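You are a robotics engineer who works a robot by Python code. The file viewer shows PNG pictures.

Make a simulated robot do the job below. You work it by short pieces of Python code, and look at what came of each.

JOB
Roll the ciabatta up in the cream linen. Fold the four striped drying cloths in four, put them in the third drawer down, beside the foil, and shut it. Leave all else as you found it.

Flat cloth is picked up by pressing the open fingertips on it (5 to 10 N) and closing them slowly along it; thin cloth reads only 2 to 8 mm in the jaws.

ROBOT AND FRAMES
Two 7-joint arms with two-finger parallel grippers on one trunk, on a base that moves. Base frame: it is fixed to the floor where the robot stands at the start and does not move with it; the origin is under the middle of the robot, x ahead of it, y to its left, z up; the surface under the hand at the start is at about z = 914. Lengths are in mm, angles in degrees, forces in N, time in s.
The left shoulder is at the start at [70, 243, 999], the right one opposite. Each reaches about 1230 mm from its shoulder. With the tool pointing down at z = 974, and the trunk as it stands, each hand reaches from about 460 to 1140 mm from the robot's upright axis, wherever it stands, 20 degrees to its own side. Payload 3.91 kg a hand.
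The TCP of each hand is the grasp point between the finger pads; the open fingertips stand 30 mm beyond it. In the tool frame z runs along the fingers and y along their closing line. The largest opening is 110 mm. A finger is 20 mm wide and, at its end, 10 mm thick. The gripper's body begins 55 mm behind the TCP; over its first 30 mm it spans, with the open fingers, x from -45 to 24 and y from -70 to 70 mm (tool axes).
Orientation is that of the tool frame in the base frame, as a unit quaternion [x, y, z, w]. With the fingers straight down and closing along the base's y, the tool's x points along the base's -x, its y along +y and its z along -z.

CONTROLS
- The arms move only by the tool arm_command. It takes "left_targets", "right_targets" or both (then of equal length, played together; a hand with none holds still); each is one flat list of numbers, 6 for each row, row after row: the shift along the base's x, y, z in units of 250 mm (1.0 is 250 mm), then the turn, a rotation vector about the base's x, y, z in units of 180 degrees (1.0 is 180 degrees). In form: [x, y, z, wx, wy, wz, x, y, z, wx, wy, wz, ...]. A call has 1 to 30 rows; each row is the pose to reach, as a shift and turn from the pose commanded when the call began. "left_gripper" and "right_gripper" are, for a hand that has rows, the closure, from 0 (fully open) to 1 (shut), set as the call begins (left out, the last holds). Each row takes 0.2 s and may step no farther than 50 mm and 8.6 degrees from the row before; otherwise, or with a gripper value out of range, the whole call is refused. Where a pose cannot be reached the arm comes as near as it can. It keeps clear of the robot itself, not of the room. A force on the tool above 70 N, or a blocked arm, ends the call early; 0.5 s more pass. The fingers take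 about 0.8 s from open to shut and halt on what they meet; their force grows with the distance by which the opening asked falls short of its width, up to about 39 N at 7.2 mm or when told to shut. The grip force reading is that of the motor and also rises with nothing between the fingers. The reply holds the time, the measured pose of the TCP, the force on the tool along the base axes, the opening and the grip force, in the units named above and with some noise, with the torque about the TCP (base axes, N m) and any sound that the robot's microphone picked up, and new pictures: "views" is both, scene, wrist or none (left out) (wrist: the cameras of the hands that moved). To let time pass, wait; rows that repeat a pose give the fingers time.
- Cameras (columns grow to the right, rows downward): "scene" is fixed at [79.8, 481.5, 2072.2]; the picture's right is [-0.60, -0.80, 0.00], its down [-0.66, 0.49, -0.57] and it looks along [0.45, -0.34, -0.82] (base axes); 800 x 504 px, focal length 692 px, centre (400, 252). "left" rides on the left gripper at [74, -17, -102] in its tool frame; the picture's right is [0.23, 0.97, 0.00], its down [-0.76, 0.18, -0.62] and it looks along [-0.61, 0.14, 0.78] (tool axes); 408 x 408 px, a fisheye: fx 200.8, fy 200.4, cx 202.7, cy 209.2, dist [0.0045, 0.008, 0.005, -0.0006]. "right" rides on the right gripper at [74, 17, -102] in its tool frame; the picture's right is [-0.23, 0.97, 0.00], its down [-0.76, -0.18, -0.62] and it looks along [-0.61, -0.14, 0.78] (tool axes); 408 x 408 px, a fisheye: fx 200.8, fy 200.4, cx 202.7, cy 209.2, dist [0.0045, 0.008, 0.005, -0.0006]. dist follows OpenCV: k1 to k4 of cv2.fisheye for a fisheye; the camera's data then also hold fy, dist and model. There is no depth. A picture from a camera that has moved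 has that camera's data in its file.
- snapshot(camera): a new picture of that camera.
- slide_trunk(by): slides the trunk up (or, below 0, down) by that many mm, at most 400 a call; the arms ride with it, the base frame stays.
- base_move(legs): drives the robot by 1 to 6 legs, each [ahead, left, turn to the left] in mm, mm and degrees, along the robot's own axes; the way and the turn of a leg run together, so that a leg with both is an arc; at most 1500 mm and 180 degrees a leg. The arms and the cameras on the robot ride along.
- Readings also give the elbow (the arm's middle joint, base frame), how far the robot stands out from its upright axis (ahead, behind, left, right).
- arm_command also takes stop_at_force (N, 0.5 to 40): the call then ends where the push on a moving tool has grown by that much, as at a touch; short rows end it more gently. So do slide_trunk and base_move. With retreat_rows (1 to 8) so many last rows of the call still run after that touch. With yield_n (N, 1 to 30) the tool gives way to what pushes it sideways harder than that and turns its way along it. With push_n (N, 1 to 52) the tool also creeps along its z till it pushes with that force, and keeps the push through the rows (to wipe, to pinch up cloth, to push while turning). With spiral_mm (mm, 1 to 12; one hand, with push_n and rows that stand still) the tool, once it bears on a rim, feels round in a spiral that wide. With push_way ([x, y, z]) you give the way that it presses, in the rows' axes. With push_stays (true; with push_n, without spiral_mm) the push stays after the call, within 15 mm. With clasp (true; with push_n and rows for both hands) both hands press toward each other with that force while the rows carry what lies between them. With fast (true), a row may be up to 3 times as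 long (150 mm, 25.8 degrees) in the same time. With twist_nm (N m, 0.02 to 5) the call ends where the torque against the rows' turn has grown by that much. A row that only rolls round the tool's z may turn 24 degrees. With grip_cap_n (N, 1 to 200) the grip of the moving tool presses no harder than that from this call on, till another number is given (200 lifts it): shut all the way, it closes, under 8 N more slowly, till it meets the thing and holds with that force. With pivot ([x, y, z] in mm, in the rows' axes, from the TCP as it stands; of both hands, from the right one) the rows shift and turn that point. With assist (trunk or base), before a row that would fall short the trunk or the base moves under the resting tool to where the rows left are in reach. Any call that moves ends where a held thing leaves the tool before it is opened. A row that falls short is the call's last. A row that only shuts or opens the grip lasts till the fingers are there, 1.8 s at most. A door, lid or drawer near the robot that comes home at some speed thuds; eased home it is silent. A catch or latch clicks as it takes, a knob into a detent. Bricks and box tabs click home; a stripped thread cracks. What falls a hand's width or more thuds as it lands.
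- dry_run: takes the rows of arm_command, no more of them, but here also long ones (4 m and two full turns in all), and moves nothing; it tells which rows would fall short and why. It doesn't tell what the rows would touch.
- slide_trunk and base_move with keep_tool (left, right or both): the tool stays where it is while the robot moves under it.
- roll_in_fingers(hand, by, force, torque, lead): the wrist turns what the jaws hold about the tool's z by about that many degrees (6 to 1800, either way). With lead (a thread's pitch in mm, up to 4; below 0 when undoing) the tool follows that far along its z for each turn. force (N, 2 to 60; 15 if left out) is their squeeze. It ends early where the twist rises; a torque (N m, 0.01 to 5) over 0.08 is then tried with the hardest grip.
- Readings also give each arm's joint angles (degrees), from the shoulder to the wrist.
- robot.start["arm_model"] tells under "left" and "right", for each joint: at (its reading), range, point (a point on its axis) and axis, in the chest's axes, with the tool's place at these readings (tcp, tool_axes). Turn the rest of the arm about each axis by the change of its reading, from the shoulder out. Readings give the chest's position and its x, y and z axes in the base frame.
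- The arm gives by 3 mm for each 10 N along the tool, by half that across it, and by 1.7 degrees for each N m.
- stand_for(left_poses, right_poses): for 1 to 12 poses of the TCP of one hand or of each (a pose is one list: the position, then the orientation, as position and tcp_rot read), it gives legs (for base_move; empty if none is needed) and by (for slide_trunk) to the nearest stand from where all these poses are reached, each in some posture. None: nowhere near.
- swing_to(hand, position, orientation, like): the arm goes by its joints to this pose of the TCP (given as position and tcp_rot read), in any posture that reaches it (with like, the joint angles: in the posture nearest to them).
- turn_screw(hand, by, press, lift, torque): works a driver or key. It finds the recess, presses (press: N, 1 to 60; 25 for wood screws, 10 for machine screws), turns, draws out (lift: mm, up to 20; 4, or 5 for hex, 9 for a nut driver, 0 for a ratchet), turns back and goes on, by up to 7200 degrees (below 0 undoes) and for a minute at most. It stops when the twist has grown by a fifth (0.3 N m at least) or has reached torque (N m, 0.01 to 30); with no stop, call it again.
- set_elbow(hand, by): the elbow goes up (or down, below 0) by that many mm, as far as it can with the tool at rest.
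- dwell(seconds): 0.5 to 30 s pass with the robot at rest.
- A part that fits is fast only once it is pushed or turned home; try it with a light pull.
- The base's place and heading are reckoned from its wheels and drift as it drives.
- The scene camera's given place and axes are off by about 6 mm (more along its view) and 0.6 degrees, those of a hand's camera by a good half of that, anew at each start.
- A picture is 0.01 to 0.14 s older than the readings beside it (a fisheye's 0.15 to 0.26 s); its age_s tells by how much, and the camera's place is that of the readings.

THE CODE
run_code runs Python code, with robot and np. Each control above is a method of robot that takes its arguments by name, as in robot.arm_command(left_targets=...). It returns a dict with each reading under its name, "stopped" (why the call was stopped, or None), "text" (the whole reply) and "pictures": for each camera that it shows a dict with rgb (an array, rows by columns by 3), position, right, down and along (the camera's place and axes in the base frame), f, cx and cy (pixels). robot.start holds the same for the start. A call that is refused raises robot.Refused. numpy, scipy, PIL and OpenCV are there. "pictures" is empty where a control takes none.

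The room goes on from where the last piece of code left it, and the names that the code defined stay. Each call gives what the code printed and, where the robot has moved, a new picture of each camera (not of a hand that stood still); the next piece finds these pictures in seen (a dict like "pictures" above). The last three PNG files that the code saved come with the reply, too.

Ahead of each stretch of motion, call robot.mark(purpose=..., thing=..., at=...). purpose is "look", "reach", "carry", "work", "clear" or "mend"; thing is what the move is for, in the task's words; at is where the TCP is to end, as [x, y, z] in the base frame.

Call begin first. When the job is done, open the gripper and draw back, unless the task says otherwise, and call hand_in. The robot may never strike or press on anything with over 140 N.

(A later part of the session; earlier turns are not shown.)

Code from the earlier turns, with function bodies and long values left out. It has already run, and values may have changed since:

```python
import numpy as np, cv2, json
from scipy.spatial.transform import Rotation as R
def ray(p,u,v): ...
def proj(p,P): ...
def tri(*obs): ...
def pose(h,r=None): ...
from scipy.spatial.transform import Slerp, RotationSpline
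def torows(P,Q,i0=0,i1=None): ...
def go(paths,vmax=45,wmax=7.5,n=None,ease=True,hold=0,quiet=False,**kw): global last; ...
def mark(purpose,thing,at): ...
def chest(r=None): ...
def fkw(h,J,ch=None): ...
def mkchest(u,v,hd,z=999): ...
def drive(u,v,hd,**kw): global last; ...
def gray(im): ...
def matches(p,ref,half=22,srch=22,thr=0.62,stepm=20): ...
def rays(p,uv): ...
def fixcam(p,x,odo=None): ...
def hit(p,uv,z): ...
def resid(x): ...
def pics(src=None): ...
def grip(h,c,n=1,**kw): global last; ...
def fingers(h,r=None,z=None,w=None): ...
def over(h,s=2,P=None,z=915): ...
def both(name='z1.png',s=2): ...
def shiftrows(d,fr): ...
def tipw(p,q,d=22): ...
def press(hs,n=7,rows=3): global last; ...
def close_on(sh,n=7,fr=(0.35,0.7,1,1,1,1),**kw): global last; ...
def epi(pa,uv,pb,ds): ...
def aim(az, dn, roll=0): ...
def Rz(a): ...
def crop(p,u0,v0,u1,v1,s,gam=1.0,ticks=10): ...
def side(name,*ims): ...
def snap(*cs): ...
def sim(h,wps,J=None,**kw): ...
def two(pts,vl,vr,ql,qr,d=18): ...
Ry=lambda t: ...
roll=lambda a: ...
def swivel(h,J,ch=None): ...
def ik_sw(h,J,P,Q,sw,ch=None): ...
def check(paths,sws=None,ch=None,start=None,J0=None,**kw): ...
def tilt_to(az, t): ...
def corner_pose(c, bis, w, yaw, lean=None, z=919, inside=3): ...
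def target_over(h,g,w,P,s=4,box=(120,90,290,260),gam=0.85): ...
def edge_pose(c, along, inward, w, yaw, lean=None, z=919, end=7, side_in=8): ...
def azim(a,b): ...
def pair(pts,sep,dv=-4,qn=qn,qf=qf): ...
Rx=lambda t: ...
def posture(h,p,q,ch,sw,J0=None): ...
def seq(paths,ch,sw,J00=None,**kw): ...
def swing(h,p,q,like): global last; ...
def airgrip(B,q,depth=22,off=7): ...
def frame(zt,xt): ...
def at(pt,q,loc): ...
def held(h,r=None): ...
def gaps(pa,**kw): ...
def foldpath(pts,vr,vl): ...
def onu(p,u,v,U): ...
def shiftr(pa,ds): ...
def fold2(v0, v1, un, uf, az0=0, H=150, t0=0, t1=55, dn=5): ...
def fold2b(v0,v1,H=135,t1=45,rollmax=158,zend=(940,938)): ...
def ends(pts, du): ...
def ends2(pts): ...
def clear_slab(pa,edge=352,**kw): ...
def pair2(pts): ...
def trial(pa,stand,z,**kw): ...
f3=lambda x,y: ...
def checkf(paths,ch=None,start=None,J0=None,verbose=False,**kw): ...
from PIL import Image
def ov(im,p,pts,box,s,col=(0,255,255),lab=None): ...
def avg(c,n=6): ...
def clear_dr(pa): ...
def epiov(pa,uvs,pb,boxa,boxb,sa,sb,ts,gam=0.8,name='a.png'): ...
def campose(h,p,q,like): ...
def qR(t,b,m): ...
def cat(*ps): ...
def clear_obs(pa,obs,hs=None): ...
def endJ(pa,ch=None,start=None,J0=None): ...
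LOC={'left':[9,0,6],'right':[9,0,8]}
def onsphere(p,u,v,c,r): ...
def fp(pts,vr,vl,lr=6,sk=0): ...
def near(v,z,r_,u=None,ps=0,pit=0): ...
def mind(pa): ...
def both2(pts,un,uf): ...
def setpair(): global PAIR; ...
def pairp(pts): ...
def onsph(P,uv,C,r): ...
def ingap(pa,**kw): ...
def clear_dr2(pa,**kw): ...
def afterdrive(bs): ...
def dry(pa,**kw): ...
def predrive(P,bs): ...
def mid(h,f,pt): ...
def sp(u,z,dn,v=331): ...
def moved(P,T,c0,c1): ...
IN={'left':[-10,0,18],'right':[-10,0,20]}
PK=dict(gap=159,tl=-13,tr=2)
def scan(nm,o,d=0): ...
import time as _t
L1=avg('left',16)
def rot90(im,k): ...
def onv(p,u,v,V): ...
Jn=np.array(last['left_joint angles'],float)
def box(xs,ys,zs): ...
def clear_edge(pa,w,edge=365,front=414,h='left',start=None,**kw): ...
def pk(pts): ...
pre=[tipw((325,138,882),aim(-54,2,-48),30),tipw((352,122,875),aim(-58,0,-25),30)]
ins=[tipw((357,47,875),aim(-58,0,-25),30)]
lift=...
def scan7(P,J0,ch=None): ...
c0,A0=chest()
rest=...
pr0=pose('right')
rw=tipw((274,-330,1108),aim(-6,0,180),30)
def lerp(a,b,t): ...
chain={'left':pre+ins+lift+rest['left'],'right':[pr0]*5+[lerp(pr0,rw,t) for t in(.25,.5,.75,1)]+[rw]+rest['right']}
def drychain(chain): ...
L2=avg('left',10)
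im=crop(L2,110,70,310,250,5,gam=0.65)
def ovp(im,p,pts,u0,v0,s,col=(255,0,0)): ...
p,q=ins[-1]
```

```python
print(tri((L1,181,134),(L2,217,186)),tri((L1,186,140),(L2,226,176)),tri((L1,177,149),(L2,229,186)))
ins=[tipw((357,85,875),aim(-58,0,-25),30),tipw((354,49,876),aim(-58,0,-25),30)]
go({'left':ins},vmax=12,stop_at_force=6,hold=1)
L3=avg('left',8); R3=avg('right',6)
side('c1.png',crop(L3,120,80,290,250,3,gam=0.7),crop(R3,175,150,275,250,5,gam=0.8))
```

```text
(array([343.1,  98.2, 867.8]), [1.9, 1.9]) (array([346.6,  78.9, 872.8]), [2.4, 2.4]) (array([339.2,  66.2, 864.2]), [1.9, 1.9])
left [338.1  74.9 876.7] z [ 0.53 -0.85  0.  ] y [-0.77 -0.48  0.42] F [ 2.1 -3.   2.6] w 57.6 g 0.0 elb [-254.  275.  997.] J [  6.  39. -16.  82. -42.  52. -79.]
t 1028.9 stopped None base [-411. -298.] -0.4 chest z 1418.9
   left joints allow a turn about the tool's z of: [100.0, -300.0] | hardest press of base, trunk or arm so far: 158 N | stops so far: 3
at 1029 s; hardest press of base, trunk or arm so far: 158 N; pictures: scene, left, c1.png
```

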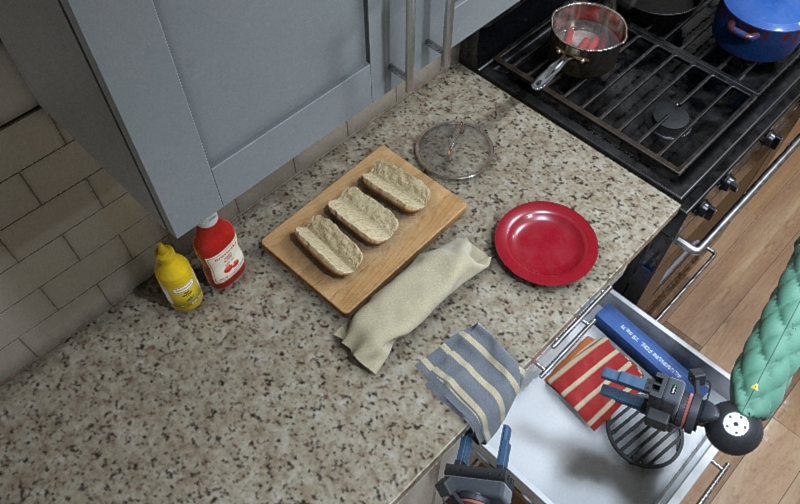

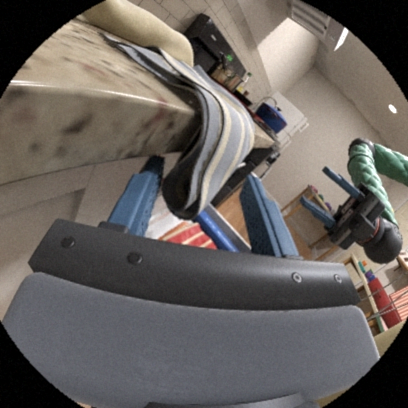

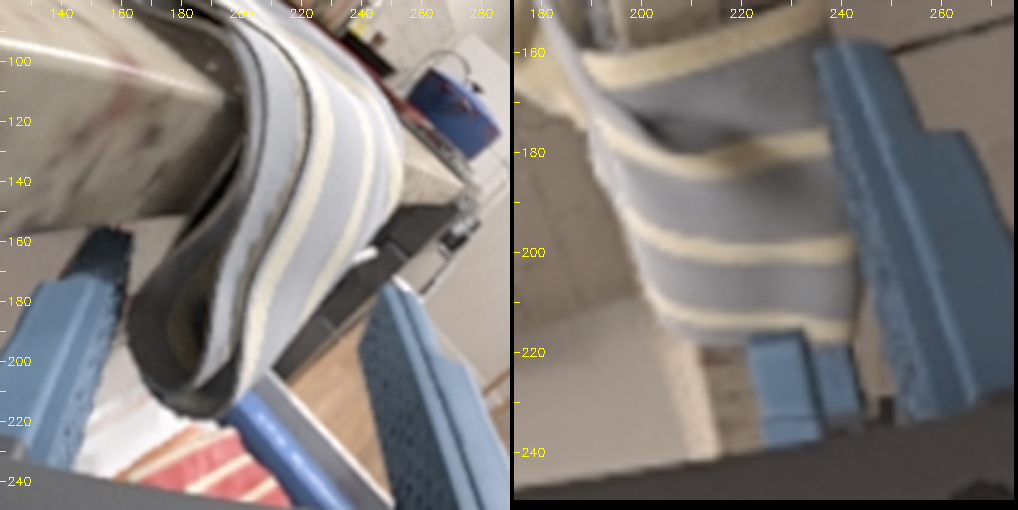

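```python
go({'left':[tipw((353,44,876),aim(-58,0,-25),30)]},n=1,hold=1,left_gripper=1-34/110,quiet=True)
grip('left',1.0,n=3)
L3=avg('left',6); R3=avg('right',6)
side('c1.png',crop(L3,120,80,290,250,3,gam=0.7),crop(R3,175,150,275,250,5,gam=0.8))
```

```text
left [336.8  68.9 876. ] z [ 0.53 -0.85 -0.  ] y [-0.76 -0.48  0.43] F [ 1.9 -2.9  2.4] w 4.8 g 39.2 elb [-257.  275.  996.] J [  6.  39. -16.  83. -43.  50. -78.]
t 1031.0 stopped None base [-411. -298.] -0.4 chest z 1418.9
   left joints allow a turn about the tool's z of: [100.0, -300.0] | hardest press of base, trunk or arm so far: 158 N | stops so far: 3
at 1031 s; hardest press of base, trunk or arm so far: 158 N; pictures: scene, left, c1.png
```

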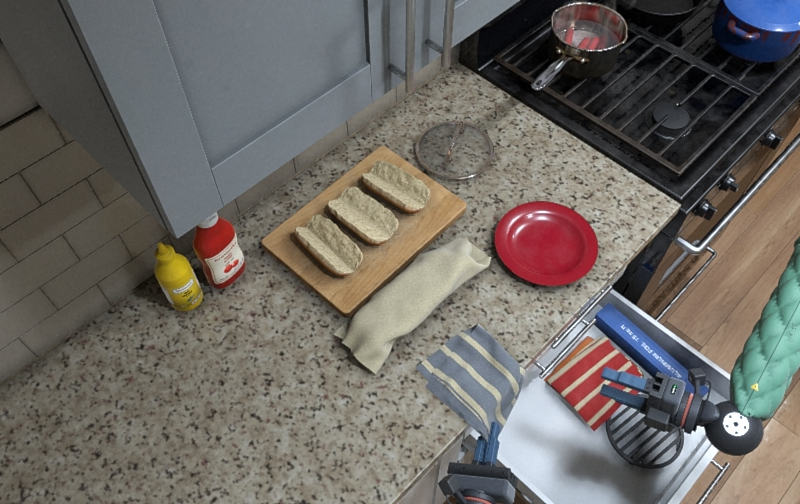

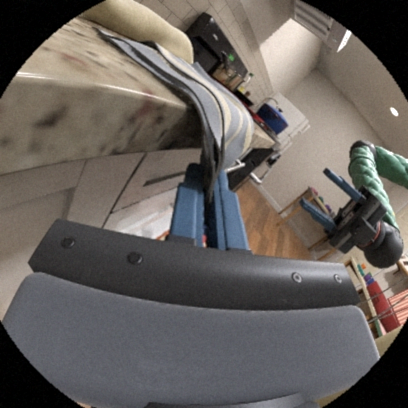

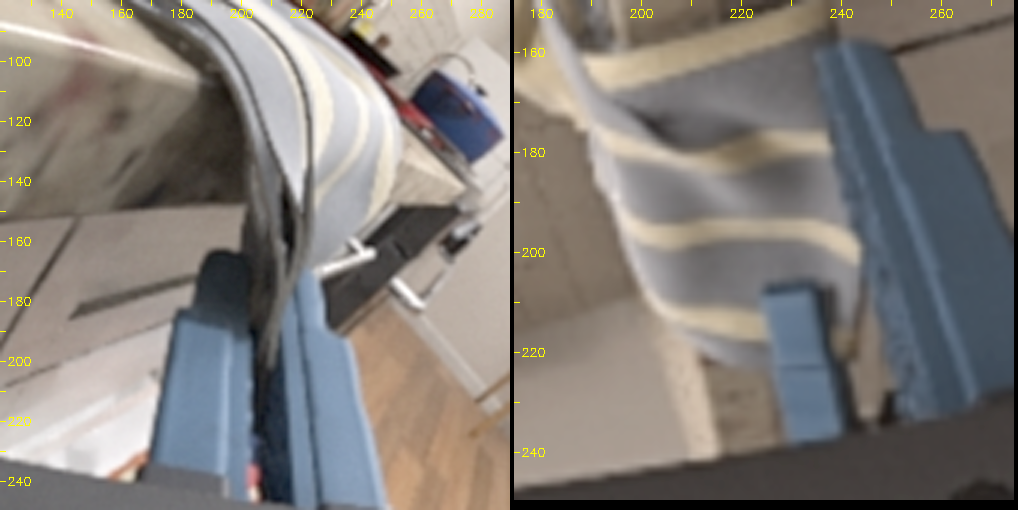

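```python
lift=[tipw((330,46,893),aim(-56,0,-42),30),tipw((330,46,935),aim(-53,0,-70),30),tipw((352,45,995),aim(-52,2,-112),30),tipw((388,42,1060),aim(-52,5,-150),30),tipw((412,30,1135),aim(-48,8,-176),30),tipw((422,-10,1190),aim(-40,10,-180),30)]
clear_edge({'left':lift},5,vmax=20,wmax=6); checkf({'left':lift})
mark('carry','striped drying cloth (blue)',lift[-1][0])
go({'left':lift},vmax=20,wmax=6,hold=2)
L4=avg('left',6); R4=avg('right',6); S4=avg('scene',4)
```

```text
body [ 13  16  22  25  23  22  20  19  19  18  18  17  18  19  22  25  29  33  39  46  55  68  84 104 123 141 159 176 190 197] 
fingers [  6   6  14  21  22  23  23  24  28  32  37  42  47  54  61  68  76  85  95 106 119 134 153 173 193 212 229 245 260 266]
left free end [ 63.  69. -78. 111.  -3.  -3.  79.] min [  3.  38. -78.  81. -43.  -3. -78.] max [ 63.  69. -17. 111.  -3.  50.  79.] elb [-126.  440. 1318.] ['sing']
left [ 399.3    9.6 1194.9] z [ 0.75 -0.63 -0.18] y [0.64 0.76 0.01] F [ 1.8 -2.4  1.4] w 4.1 g 38.8 elb [-134.  439. 1324.] J [ 62.  70. -78. 113.  -2.  -4.  78.]
t 1038.8 stopped None base [-411. -298.] -0.4 chest z 1418.9
   left joints allow a turn about the tool's z of: [340.0, -220.0] | hardest press of base, trunk or arm so far: 158 N | stops so far: 3
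at 1042 s; hardest press of base, trunk or arm so far: 158 N; pictures: scene, left
```

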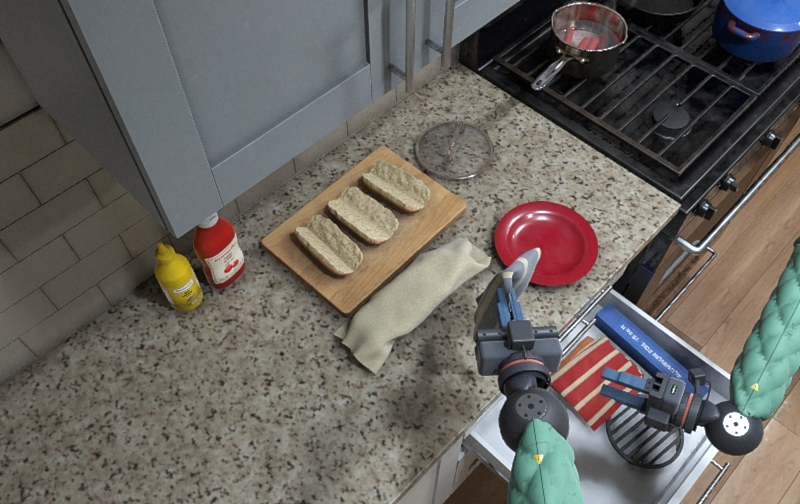

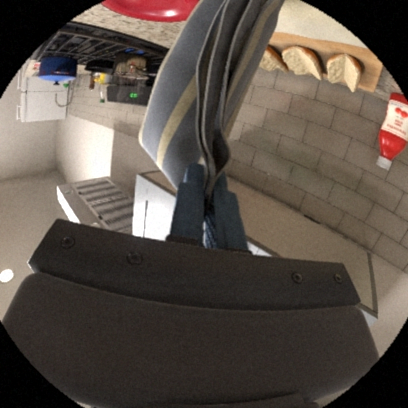

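```python
Image.fromarray(cv2.resize(R4['rgb'],None,fx=2,fy=2,interpolation=cv2.INTER_CUBIC)).save('c1.png')
side('c2.png',crop(L4,120,0,320,220,3,gam=0.7),crop(S4,460,230,560,350,5))
print(proj(R4,[[410,0,1190],[410,0,1000],[520,-100,1000]]))
```

```text
[[ 68.00951249 218.656238  ]
 [151.50555459 187.47831457]
 [129.90359137 113.34496376]]
at 1042 s; hardest press of base, trunk or arm so far: 158 N; pictures: c1.png, c2.png
```

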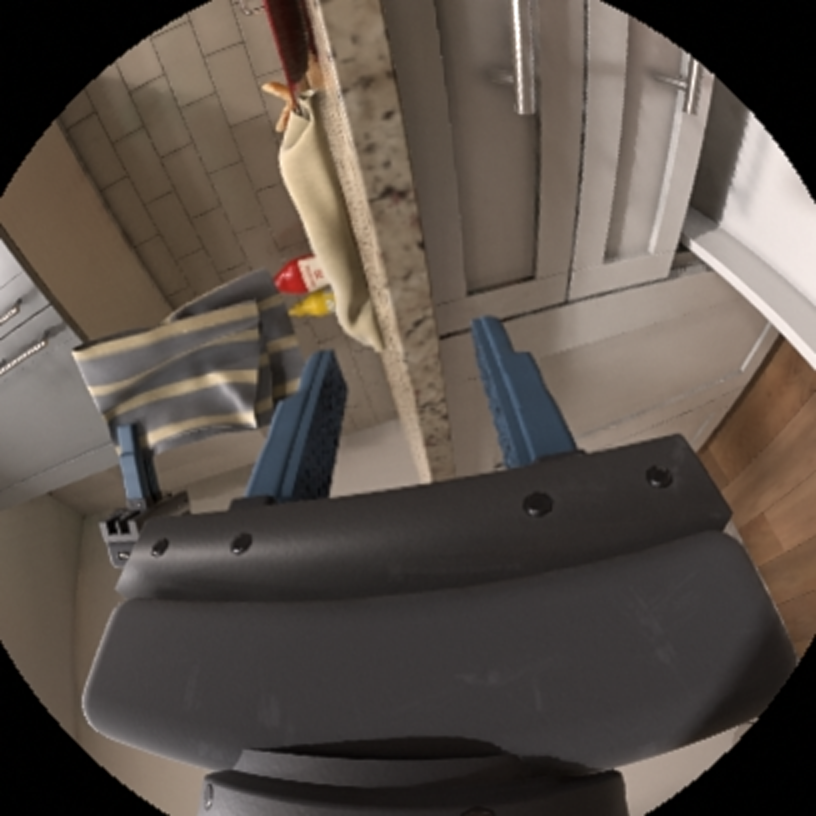

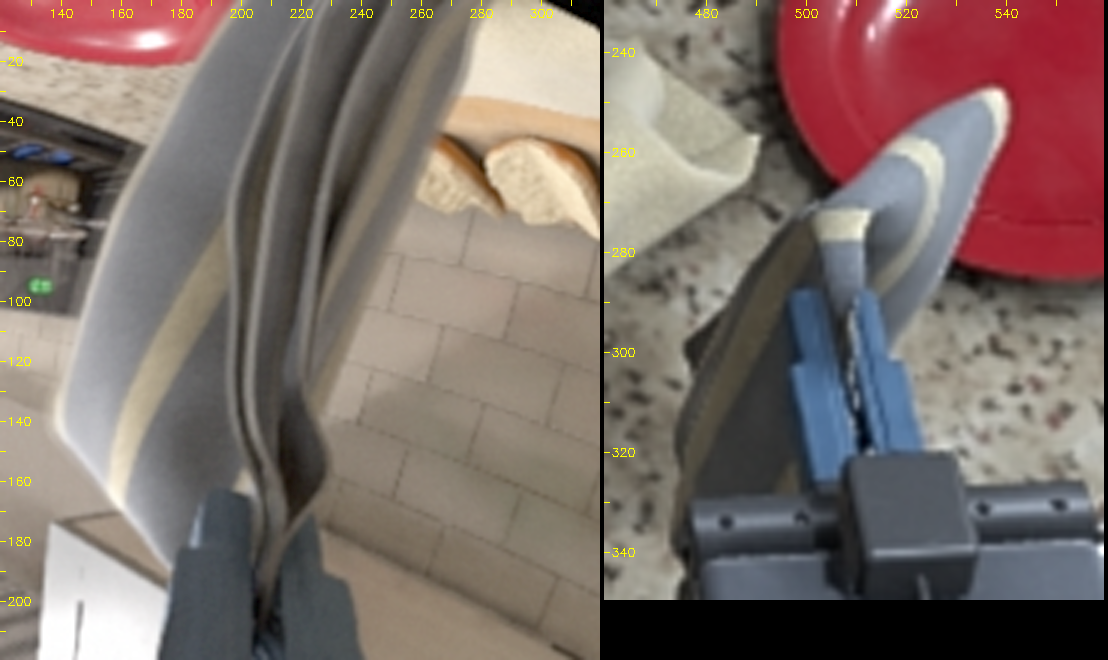

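```python
R4=avg('right',12)
im=crop(R4,25,125,175,245,7,gam=0.7)
Image.fromarray(im).save('c1.png')
Image.fromarray(np.ascontiguousarray(np.rot90(crop(R4,25,125,175,245,6,gam=0.7,ticks=0),-1))).save('c2.png')
p,q=pose('left'); n=q.apply([0,1,0])
for nm,px in [('spine far',(37,174)),('front far',(128,151)),('front hem',(128,213)),('mid far',(141,147)),('back far',(136,135)),('back hem',(150,200))]:
    o,d=ray(R4,*px); X=o+d*((p-o)@n)/(d@n); print(nm,np.round(X),np.round(q.inv().apply(X-p)))
```

```text
spine far [ 501.  -76. 1245.] [-72.  -0. 122.]
front far [ 472.  -50. 1023.] [152.  -0. 123.]
front hem [ 388.   20. 1058.] [138.   0.   9.]
mid far [471. -49. 998.] [178.  -0. 126.]
back far [ 491.  -66. 1001.] [170.  -0. 151.]
back hem [ 395.   14. 1010.] [183.  -0.  27.]
at 1042 s; hardest press of base, trunk or arm so far: 158 N; pictures: c1.png, c2.png
```

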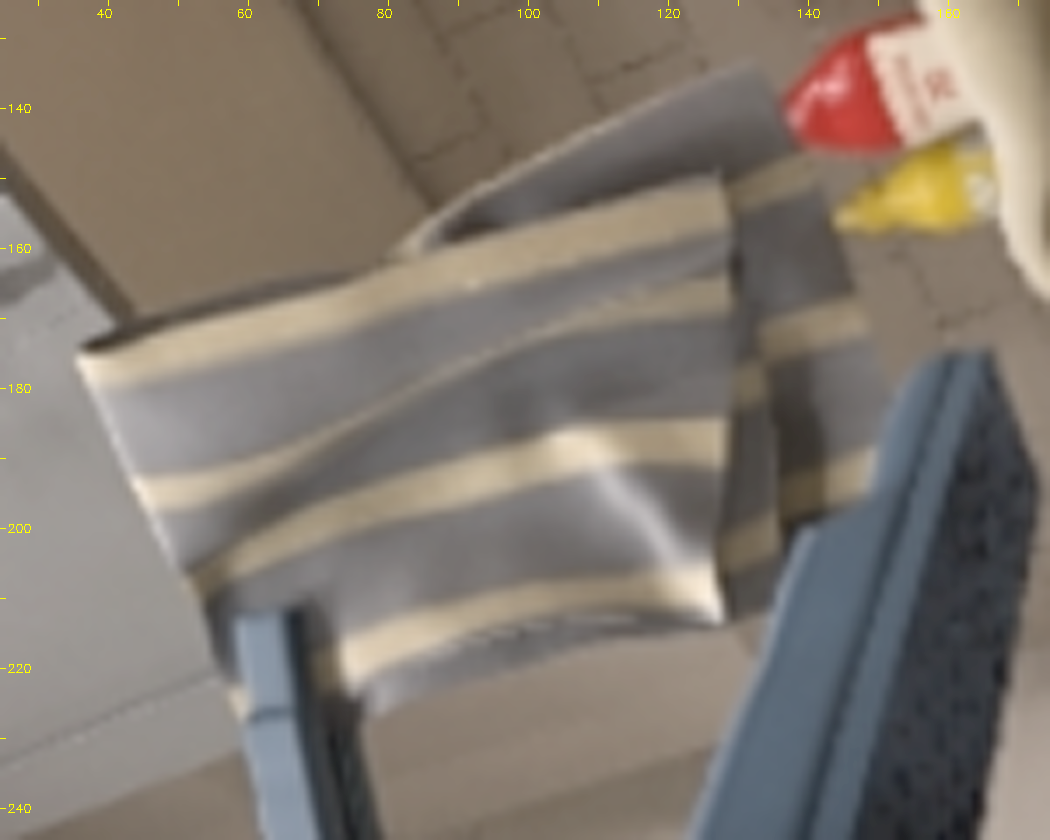

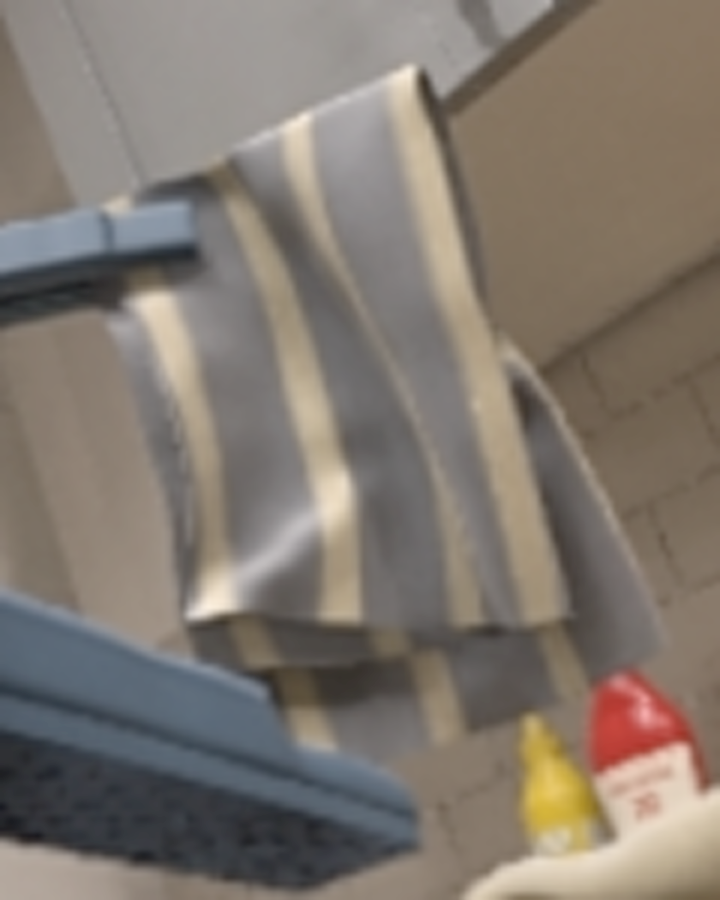

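```python
print('spine far',tri((L4,140,138),(R4,37,174),(S4,539,248)))
print('LOC',LOC)
for k in ('tn','qn0','qf'):
    v_=globals().get(k); print(k, v_.as_matrix().round(2).tolist() if isinstance(v_,R) else v_)
```

```text
spine far (array([ 434.3, -110.7, 1184.7]), [5.1, 0.6, 5.3])
LOC {'left': [9, 0, 6], 'right': [9, 0, 8]}
tn [352.65953339 538.97008348 918.42281399]
qn0 [[0.0, 0.03, 1.0], [1.0, -0.0, -0.0], [0.0, 1.0, -0.03]]
qf [[1.0, -0.0, 0.0], [-0.0, -1.0, 0.0], [-0.0, 0.0, -1.0]]
at 1042 s; hardest press of base, trunk or arm so far: 158 N; pictures: none, as the robot has not moved
```

```python
pa={'left':[tipw((428,-70,1245),aim(-24,10,180),30),tipw((432,-150,1275),aim(-4,10,180),30),tipw((432,-200,1280),aim(8,10,180),30)],
    'right':[tipw((250,-170,975),aim(12,8,120),30),tipw((250,-175,1040),aim(2,3,155),30),tipw((268,-172,1092),aim(-6,0,180),30)]}
checkf(pa); mind(pa); dry(pa); clear_slab(pa,365)
```

```text
left free end [ 69.  38. -77. 119.  -5. -88.  82.] min [ 63.  38. -79. 112.  -5. -88.  78.] max [ 69.  69. -77. 122.   1.  -3.  82.] elb [  88.  250. 1262.] ['sing']
right free end [ 44.  15. -84. 113. -45. -96.  81.] min [  44.   15. -114.  106.  -45.  -96.   19.] max [ 62.  21. -84. 114. -28. -80.  81.] elb [  28. -646. 1039.] []
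hand to hand 101
every row is in reach
left body clearance to the slab 203
right body clearance to the slab 163
at 1042 s; hardest press of base, trunk or arm so far: 158 N; pictures: scene
```

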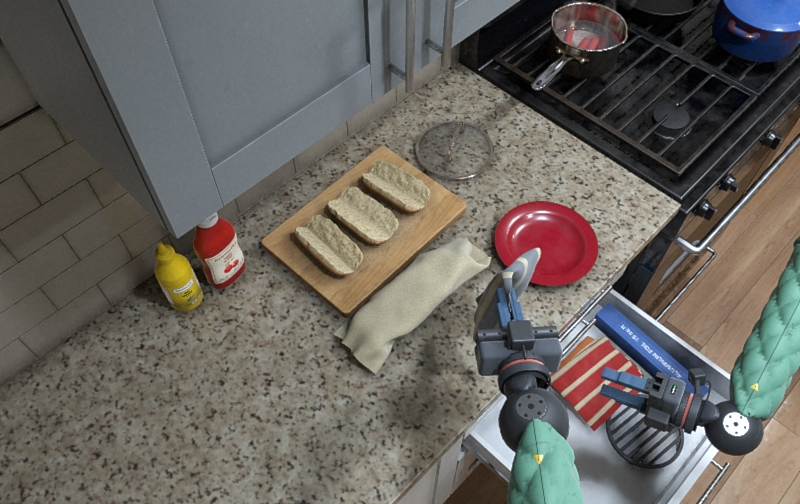

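```python
pa={'left':[tipw((428,-75,1245),aim(-24,10,180),30),tipw((434,-165,1275),aim(-5,10,180),30),tipw((436,-225,1280),aim(6,10,180),30)],
    'right':[tipw((250,-175,975),aim(12,8,120),30),tipw((255,-195,1040),aim(3,3,155),30),tipw((278,-205,1092),aim(-3,0,180),30)]}
pl4,ql4=pose('left')
mark('reach','striped drying cloth (blue)',pa['right'][-1][0])
go(pa,vmax=25,wmax=6,hold=3)
_t.sleep(2)
L5=avg('left',6); R5=avg('right',10); S5=avg('scene',4)
Image.fromarray(crop(R5,120,70,300,270,5,gam=0.75)).save('c1.png')
side('c2.png',crop(L5,120,0,320,220,3,gam=0.7),crop(S5,540,150,660,290,4))
```

```text
left [ 407.3 -228.5 1285.9] z [ 0.98  0.11 -0.18] y [-0.11  0.99  0.  ] F [ 0.7 -1.7  0.6] w 4.1 g 39.2 elb [  94.  233. 1264.] J [ 69.  36. -77. 119.  -5. -88.  81.]
right [ 248.1 -203.7 1092.8] z [ 1.   -0.05 -0.01] y [0.05 1.   0.  ] F [0.  0.3 0.2] w 50.2 g 0.1 elb [  23. -694. 1051.] J [ 44.  20. -84. 116. -44. -93.  82.]
t 1046.1 stopped None base [-411. -298.] -0.4 chest z 1418.9
   left joints allow a turn about the tool's z of: [310.0, -130.0] | right joints allow a turn about the tool's z of: [120.0, -320.0] | hardest press of base, trunk or arm so far: 158 N | stops so far: 3
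at 1047 s; hardest press of base, trunk or arm so far: 158 N; pictures: scene, right, left, c1.png, c2.png
```

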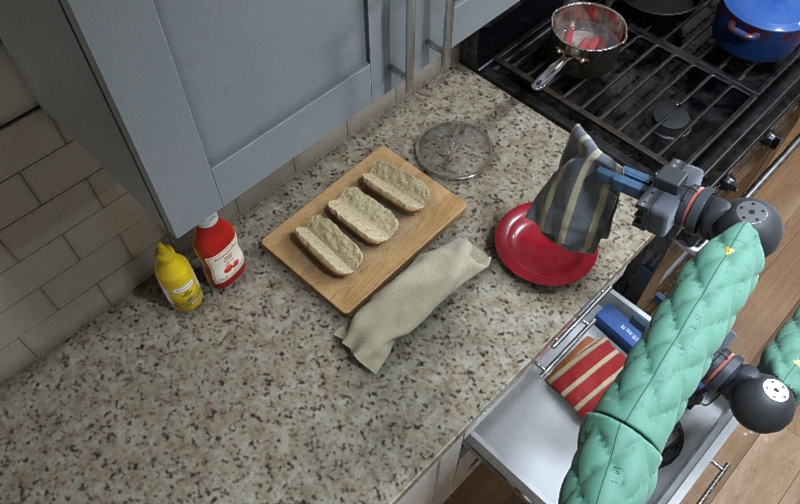

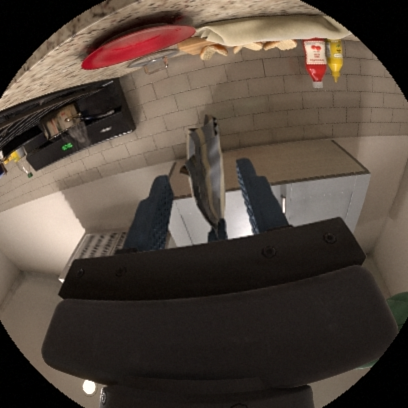

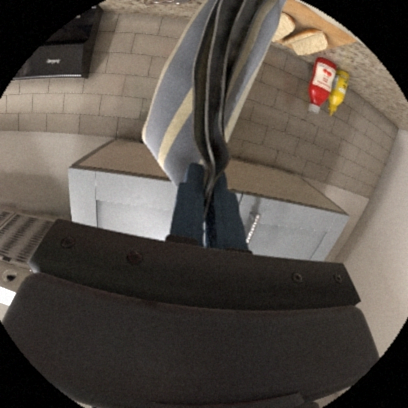

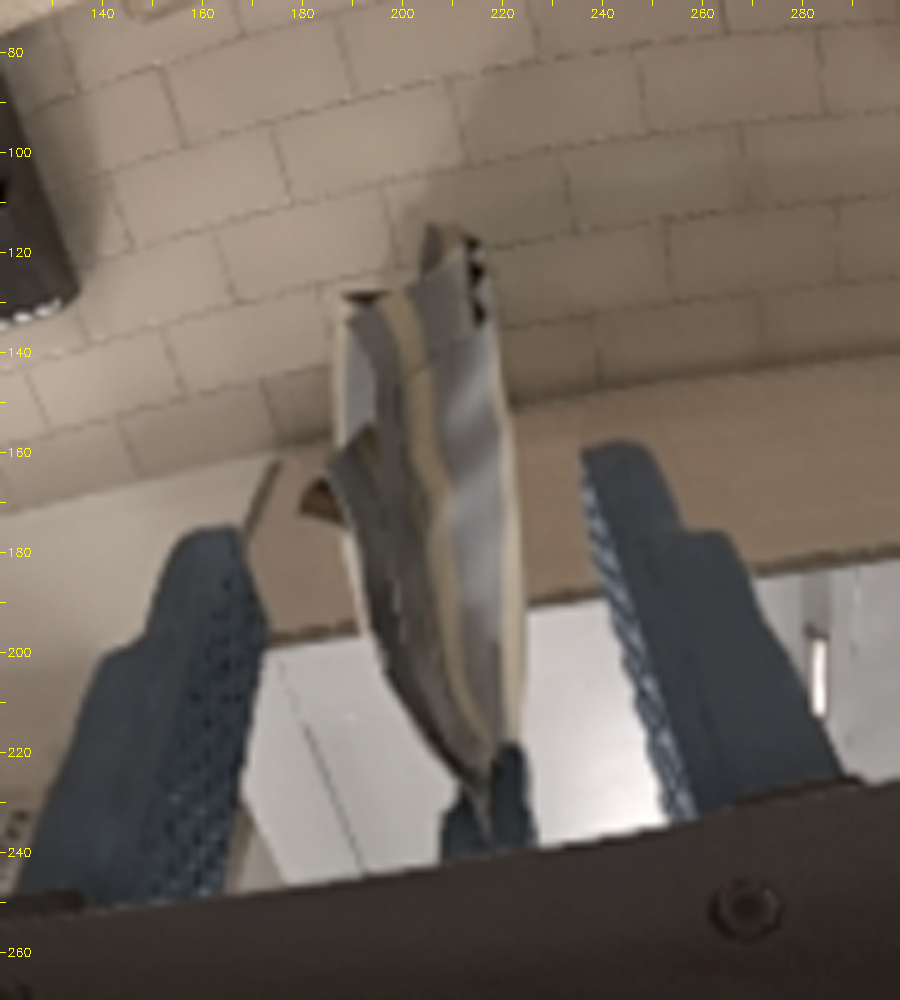

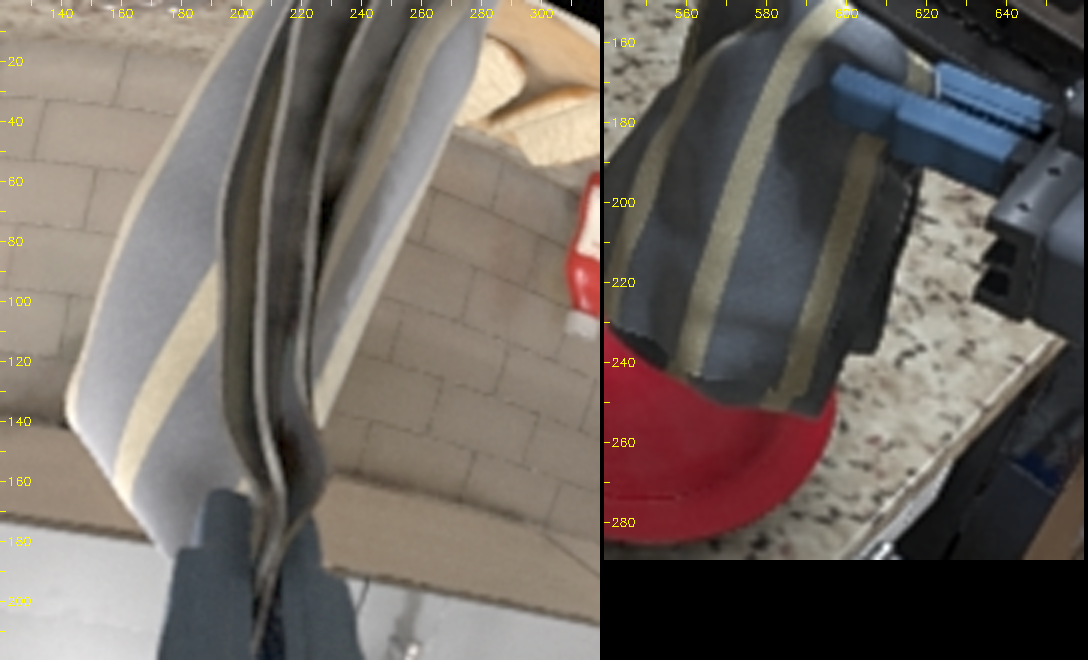

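```python
pl5,ql5=pose('left'); R4m=moved(R4,ql5*ql4.inv(),pl4,pl5)
R5=avg('right',16); S5=avg('scene',10)
side('c1.png',crop(R5,170,105,235,185,11,gam=0.65,ticks=5))
side('c2.png',crop(S5,520,170,630,265,9,gam=0.6,ticks=5))
print('L4',tri((R5,185,163),(R4m,128,213)))
print('L3',tri((R5,200,144),(S5,607,238)),tri((R5,200,144),(R4m,137,213)))
print('L2',tri((R5,212,117),(S5,593,254)))
print('L1',tri((R5,213,138),(S5,588,243)))
print('ff bottom',tri((R5,187,129),(R4m,128,151)),'ff top',tri((R5,206,115),(R4m,136,135)),tri((R5,206,115),(S5,527,213)))
print('tips',pl5+ql5.apply([0,0,30]))
```

```text
L4 (array([ 396.8, -248.8, 1135.9]), [6.5, 6.5])
L3 (array([ 387.9, -234.3, 1116.2]), [20.3, 20.3]) (array([ 391.4, -223.2, 1119.5]), [14.9, 14.9])
L2 (array([ 389.7, -212.2, 1084.5]), [20.9, 20.9])
L1 (array([ 403.1, -212.5, 1112.6]), [14.3, 14.3])
ff bottom (array([ 494.8, -248.5, 1106.8]), [0.2, 0.2]) ff top (array([ 525.8, -212. , 1093.8]), [1.6, 1.6]) (array([ 521.5, -214. , 1096.1]), [2.5, 2.5])
tips [ 436.64552232 -225.32997336 1280.62330955]
at 1047 s; hardest press of base, trunk or arm so far: 158 N; pictures: c1.png, c2.png
```

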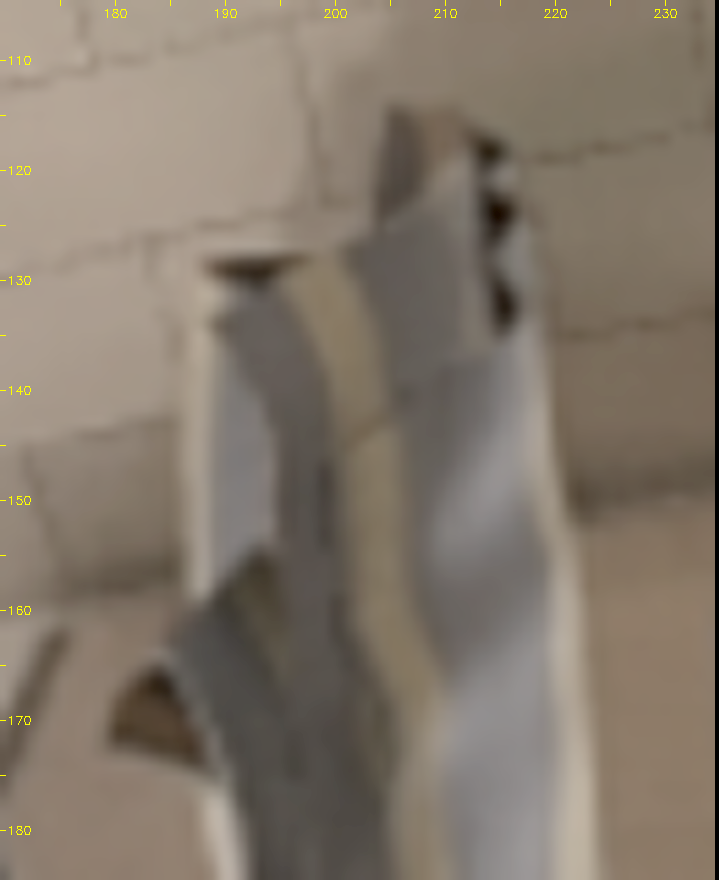

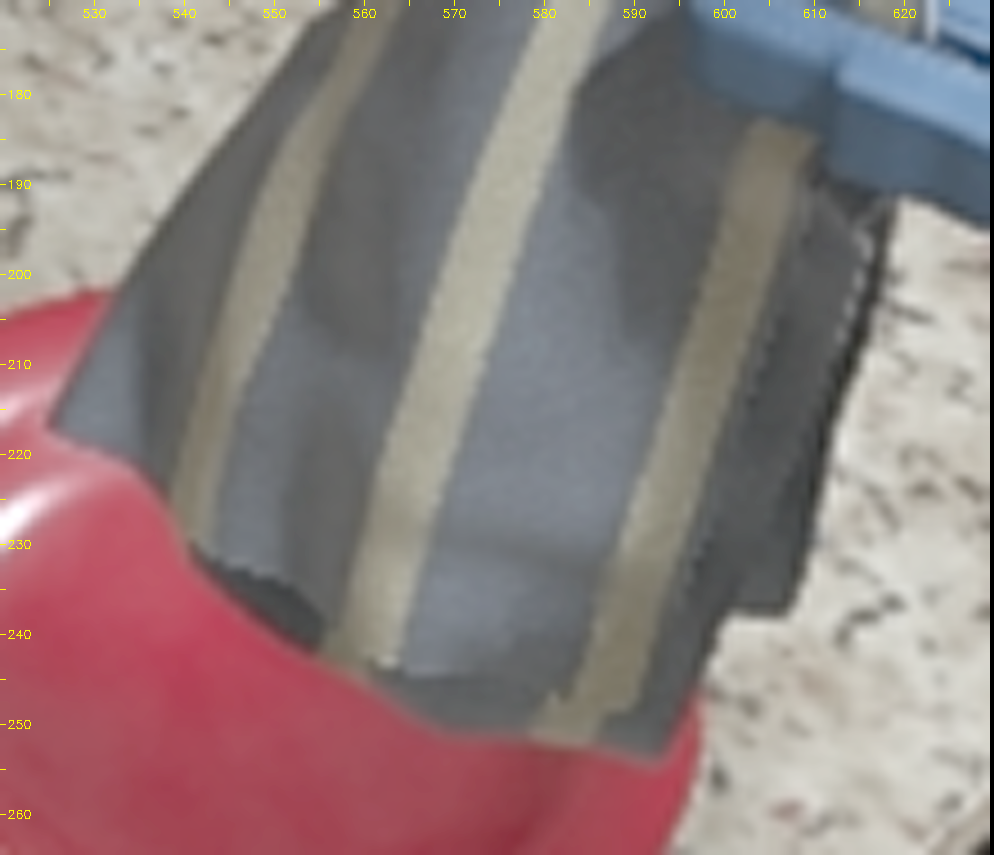

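```python
print('L4',tri((R5,179,172),(R4m,128,213)))
print('L3',tri((R5,185,163),(S5,607,238)),tri((R5,185,163),(R4m,137,211)))
print('L2',tri((R5,200,145),(S5,593,254)))
for px in [(206,143),(208,146),(210,150),(215,136)]: print('L1',px,tri((R5,*px),(S5,590,248)))
print('bottom edge',tri((R5,215,135),(S5,567,251)),tri((R5,213,118),(S5,541,231)))
```

```text
L4 (array([ 394.4, -257.5, 1139.4]), [0.4, 0.4])
L3 (array([ 383.2, -246.2, 1126.1]), [4.3, 4.3]) (array([ 391.4, -244.5, 1126.6]), [0.2, 0.2])
L2 (array([ 384.5, -219.5, 1105.1]), [2.8, 2.8])
L1 (206, 143) (array([ 394.7, -216.6, 1110.5]), [7.3, 7.3])
L1 (208, 146) (array([ 393.6, -214.4, 1114.5]), [6.8, 6.8])
L1 (210, 150) (array([ 392.3, -212. , 1119.5]), [5.7, 5.7])
L1 (215, 136) (array([ 395.5, -209.2, 1108.1]), [14.8, 14.8])
bottom edge (array([ 418.7, -197.4, 1104.7]), [0.7, 0.7]) (array([ 479.3, -200.8, 1095.4]), [2.9, 2.9])
at 1047 s; hardest press of base, trunk or arm so far: 158 N; pictures: none, as the robot has not moved
```

```python
qg=aim(12,-12,180); Tg=np.array([428,-219,1158.]); zt=qg.apply([0,0,1])
p1={'right':[tipw(Tg-62*zt,qg,30)]}; p2=[tipw(Tg,qg,30)]
mind({'left':[pose('left')]*2,'right':p1['right']+p2}); dry({'right':p1['right']+p2})
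mark('reach','striped drying cloth (blue)',p2[0][0])
go(p1,vmax=22,right_gripper=1-72/110,hold=1)
R6=avg('right',10)
im=crop(R6,120,90,290,250,6,gam=0.7)
ovp(im,R6,p2[0][0]+qg.apply(box((-10,10),(-36,36),(30,10,-10))),120,90,6)
ovp(im,R6,[(394,-257,1139),(388,-245,1126),(384,-220,1105),(393,-212,1119)],120,90,6,(0,255,0))
Image.fromarray(im).save('c1.png')
```

```text
hand to hand 23
every row is in reach
right [ 339.8 -238.2 1139.3] z [0.96 0.2  0.21] y [-0.2   0.98 -0.  ] F [-0.  -0.1  0.4] w 72.2 g 0.0 elb [  48. -767. 1121.] J [ 52.  28. -84. 113. -48. -71.  94.]
t 1048.9 stopped None base [-411. -298.] -0.4 chest z 1418.3
   right joints allow a turn about the tool's z of: [140.0, -310.0] | hardest press of base, trunk or arm so far: 158 N | stops so far: 3
at 1049 s; hardest press of base, trunk or arm so far: 158 N; pictures: scene, right, c1.png
```

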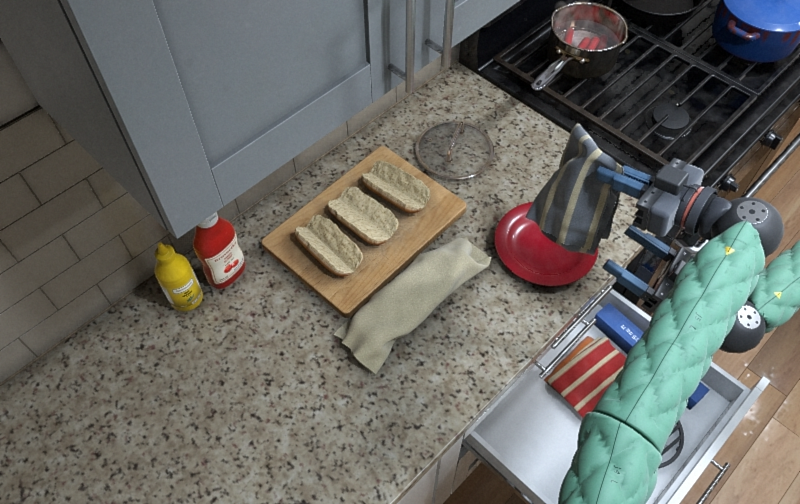

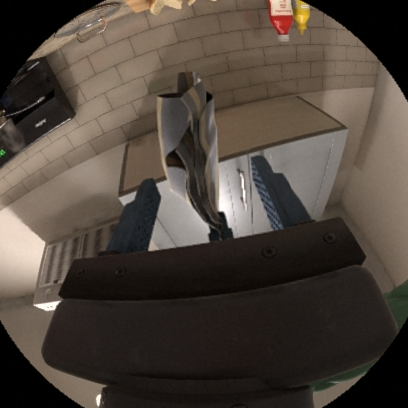

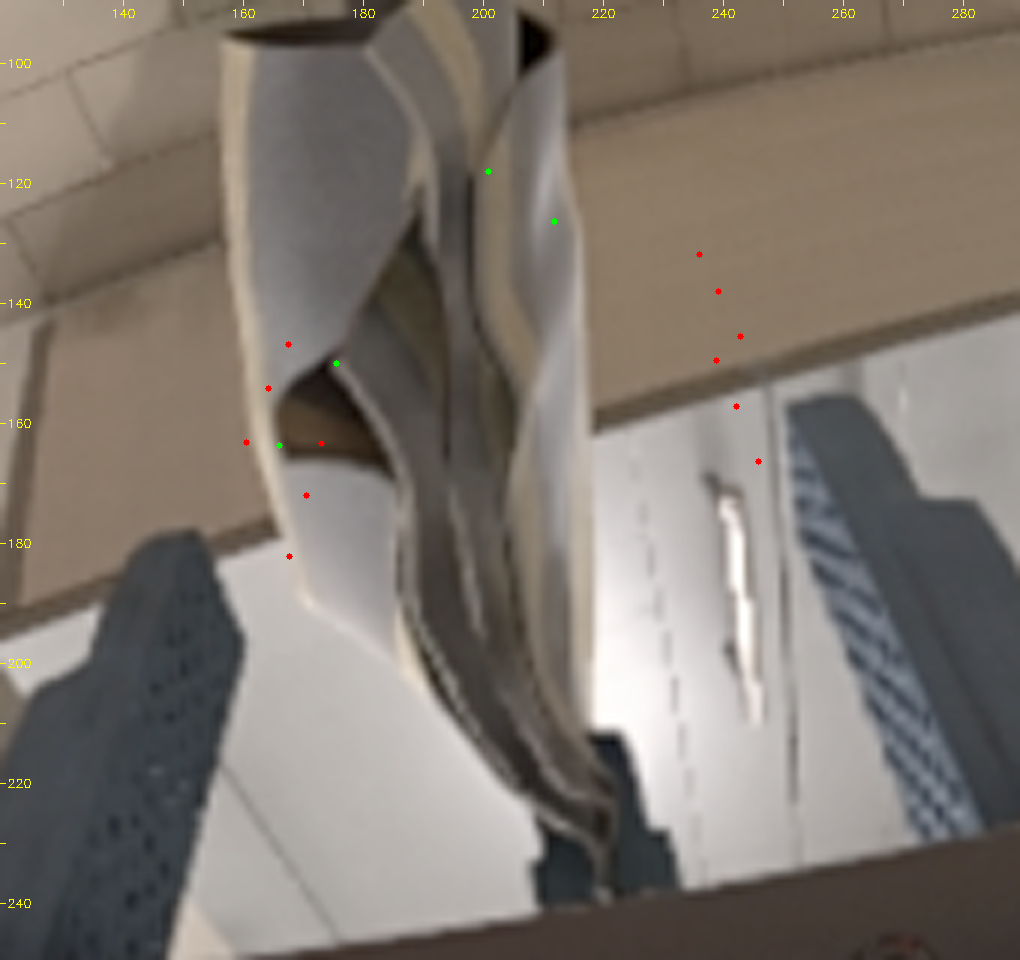

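```python
Tg=np.array([432,-225,1158.])
go({'right':[tipw(Tg-42*zt,qg,30),tipw(Tg,qg,30)]},vmax=14,hold=2)
R7=avg('right',8); S7=avg('scene',5); L7=avg('left',4)
side('c1.png',crop(R7,110,60,300,250,3,gam=0.7),crop(S7,540,170,660,280,5,gam=0.7))
```

```text
right [ 403.4 -230.3 1151.4] z [0.96 0.21 0.21] y [-0.21  0.98  0.  ] F [-0.2  0.   0.3] w 72.2 g 0.1 elb [  69. -750. 1139.] J [ 55.  26. -83. 106. -46. -66.  96.]
t 1051.2 stopped None base [-411. -298.] -0.4 chest z 1418.1
   right joints allow a turn about the tool's z of: [130.0, -320.0] | hardest press of base, trunk or arm so far: 158 N | stops so far: 3
at 1051 s; hardest press of base, trunk or arm so far: 158 N; pictures: scene, right, c1.png
```

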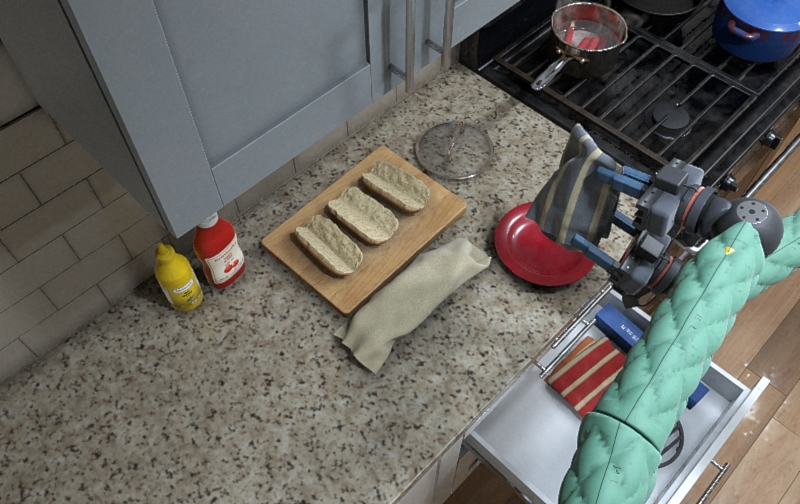

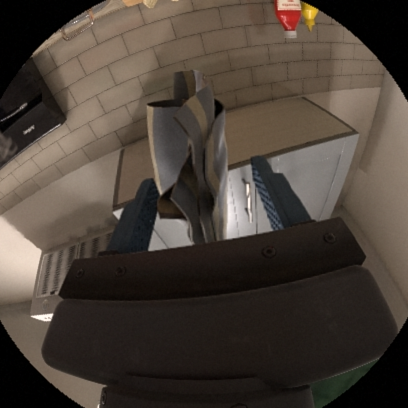

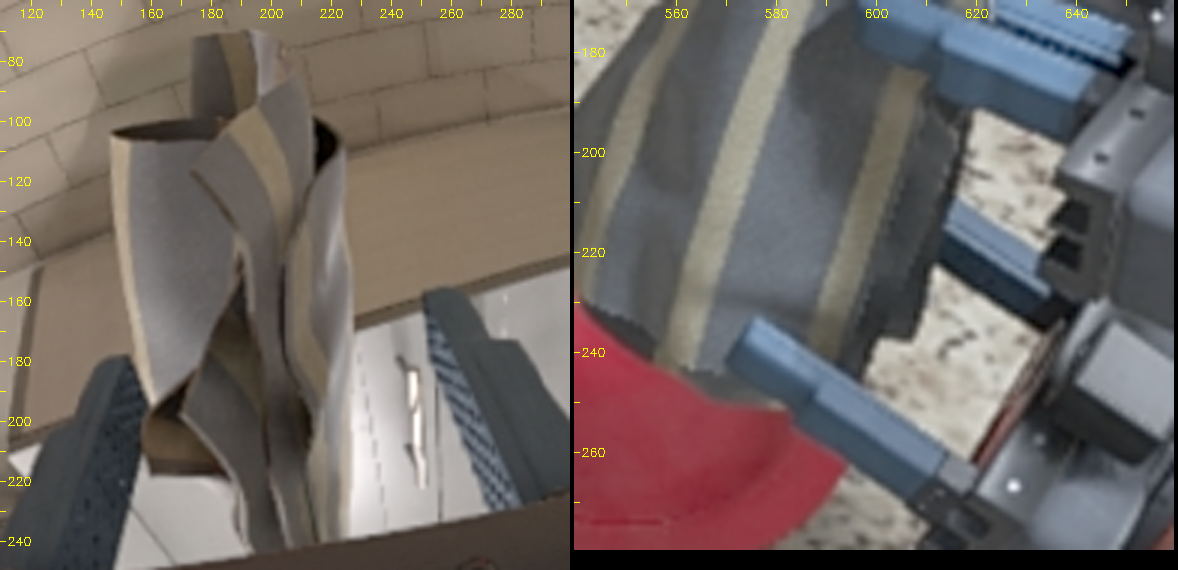

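```python
go({'right':[tipw(Tg+[0,1,3],qg,30)]},n=1,hold=1,right_gripper=1-40/110,quiet=True)
grip('right',1.0,n=4)
R7=avg('right',8); S7=avg('scene',5); L7=avg('left',6)
side('c1.png',crop(R7,130,60,280,250,3,gam=0.7),crop(S7,540,170,660,280,5,gam=0.7))
Image.fromarray(crop(L7,120,0,320,220,3,gam=0.7)).save('c2.png')
IN['right']=[-10,0,18]
a_=pose('left');b_=pose('right'); print(np.linalg.norm(a_[0]+a_[1].apply(IN['left'])-b_[0]-b_[1].apply(IN['right'])), a_[0]+a_[1].apply(IN['left']), b_[0]+b_[1].apply(IN['right']))
```

```text
right [ 403.5 -230.3 1155. ] z [0.96 0.21 0.21] y [-0.21  0.98  0.  ] F [ 0.1 -0.   0.4] w 4.1 g 39.2 elb [  70. -750. 1140.] J [ 56.  26. -83. 106. -46. -66.  96.]
t 1053.4 stopped None base [-411. -298.] -0.4 chest z 1418.1
   right joints allow a turn about the tool's z of: [130.0, -320.0] | hardest press of base, trunk or arm so far: 158 N | stops so far: 3
104.34662741043411 [ 423.19162567 -227.18117135 1272.78989174] [ 418.65533321 -227.01151517 1168.54205282]
at 1054 s; hardest press of base, trunk or arm so far: 158 N; pictures: scene, right, c1.png, c2.png
```

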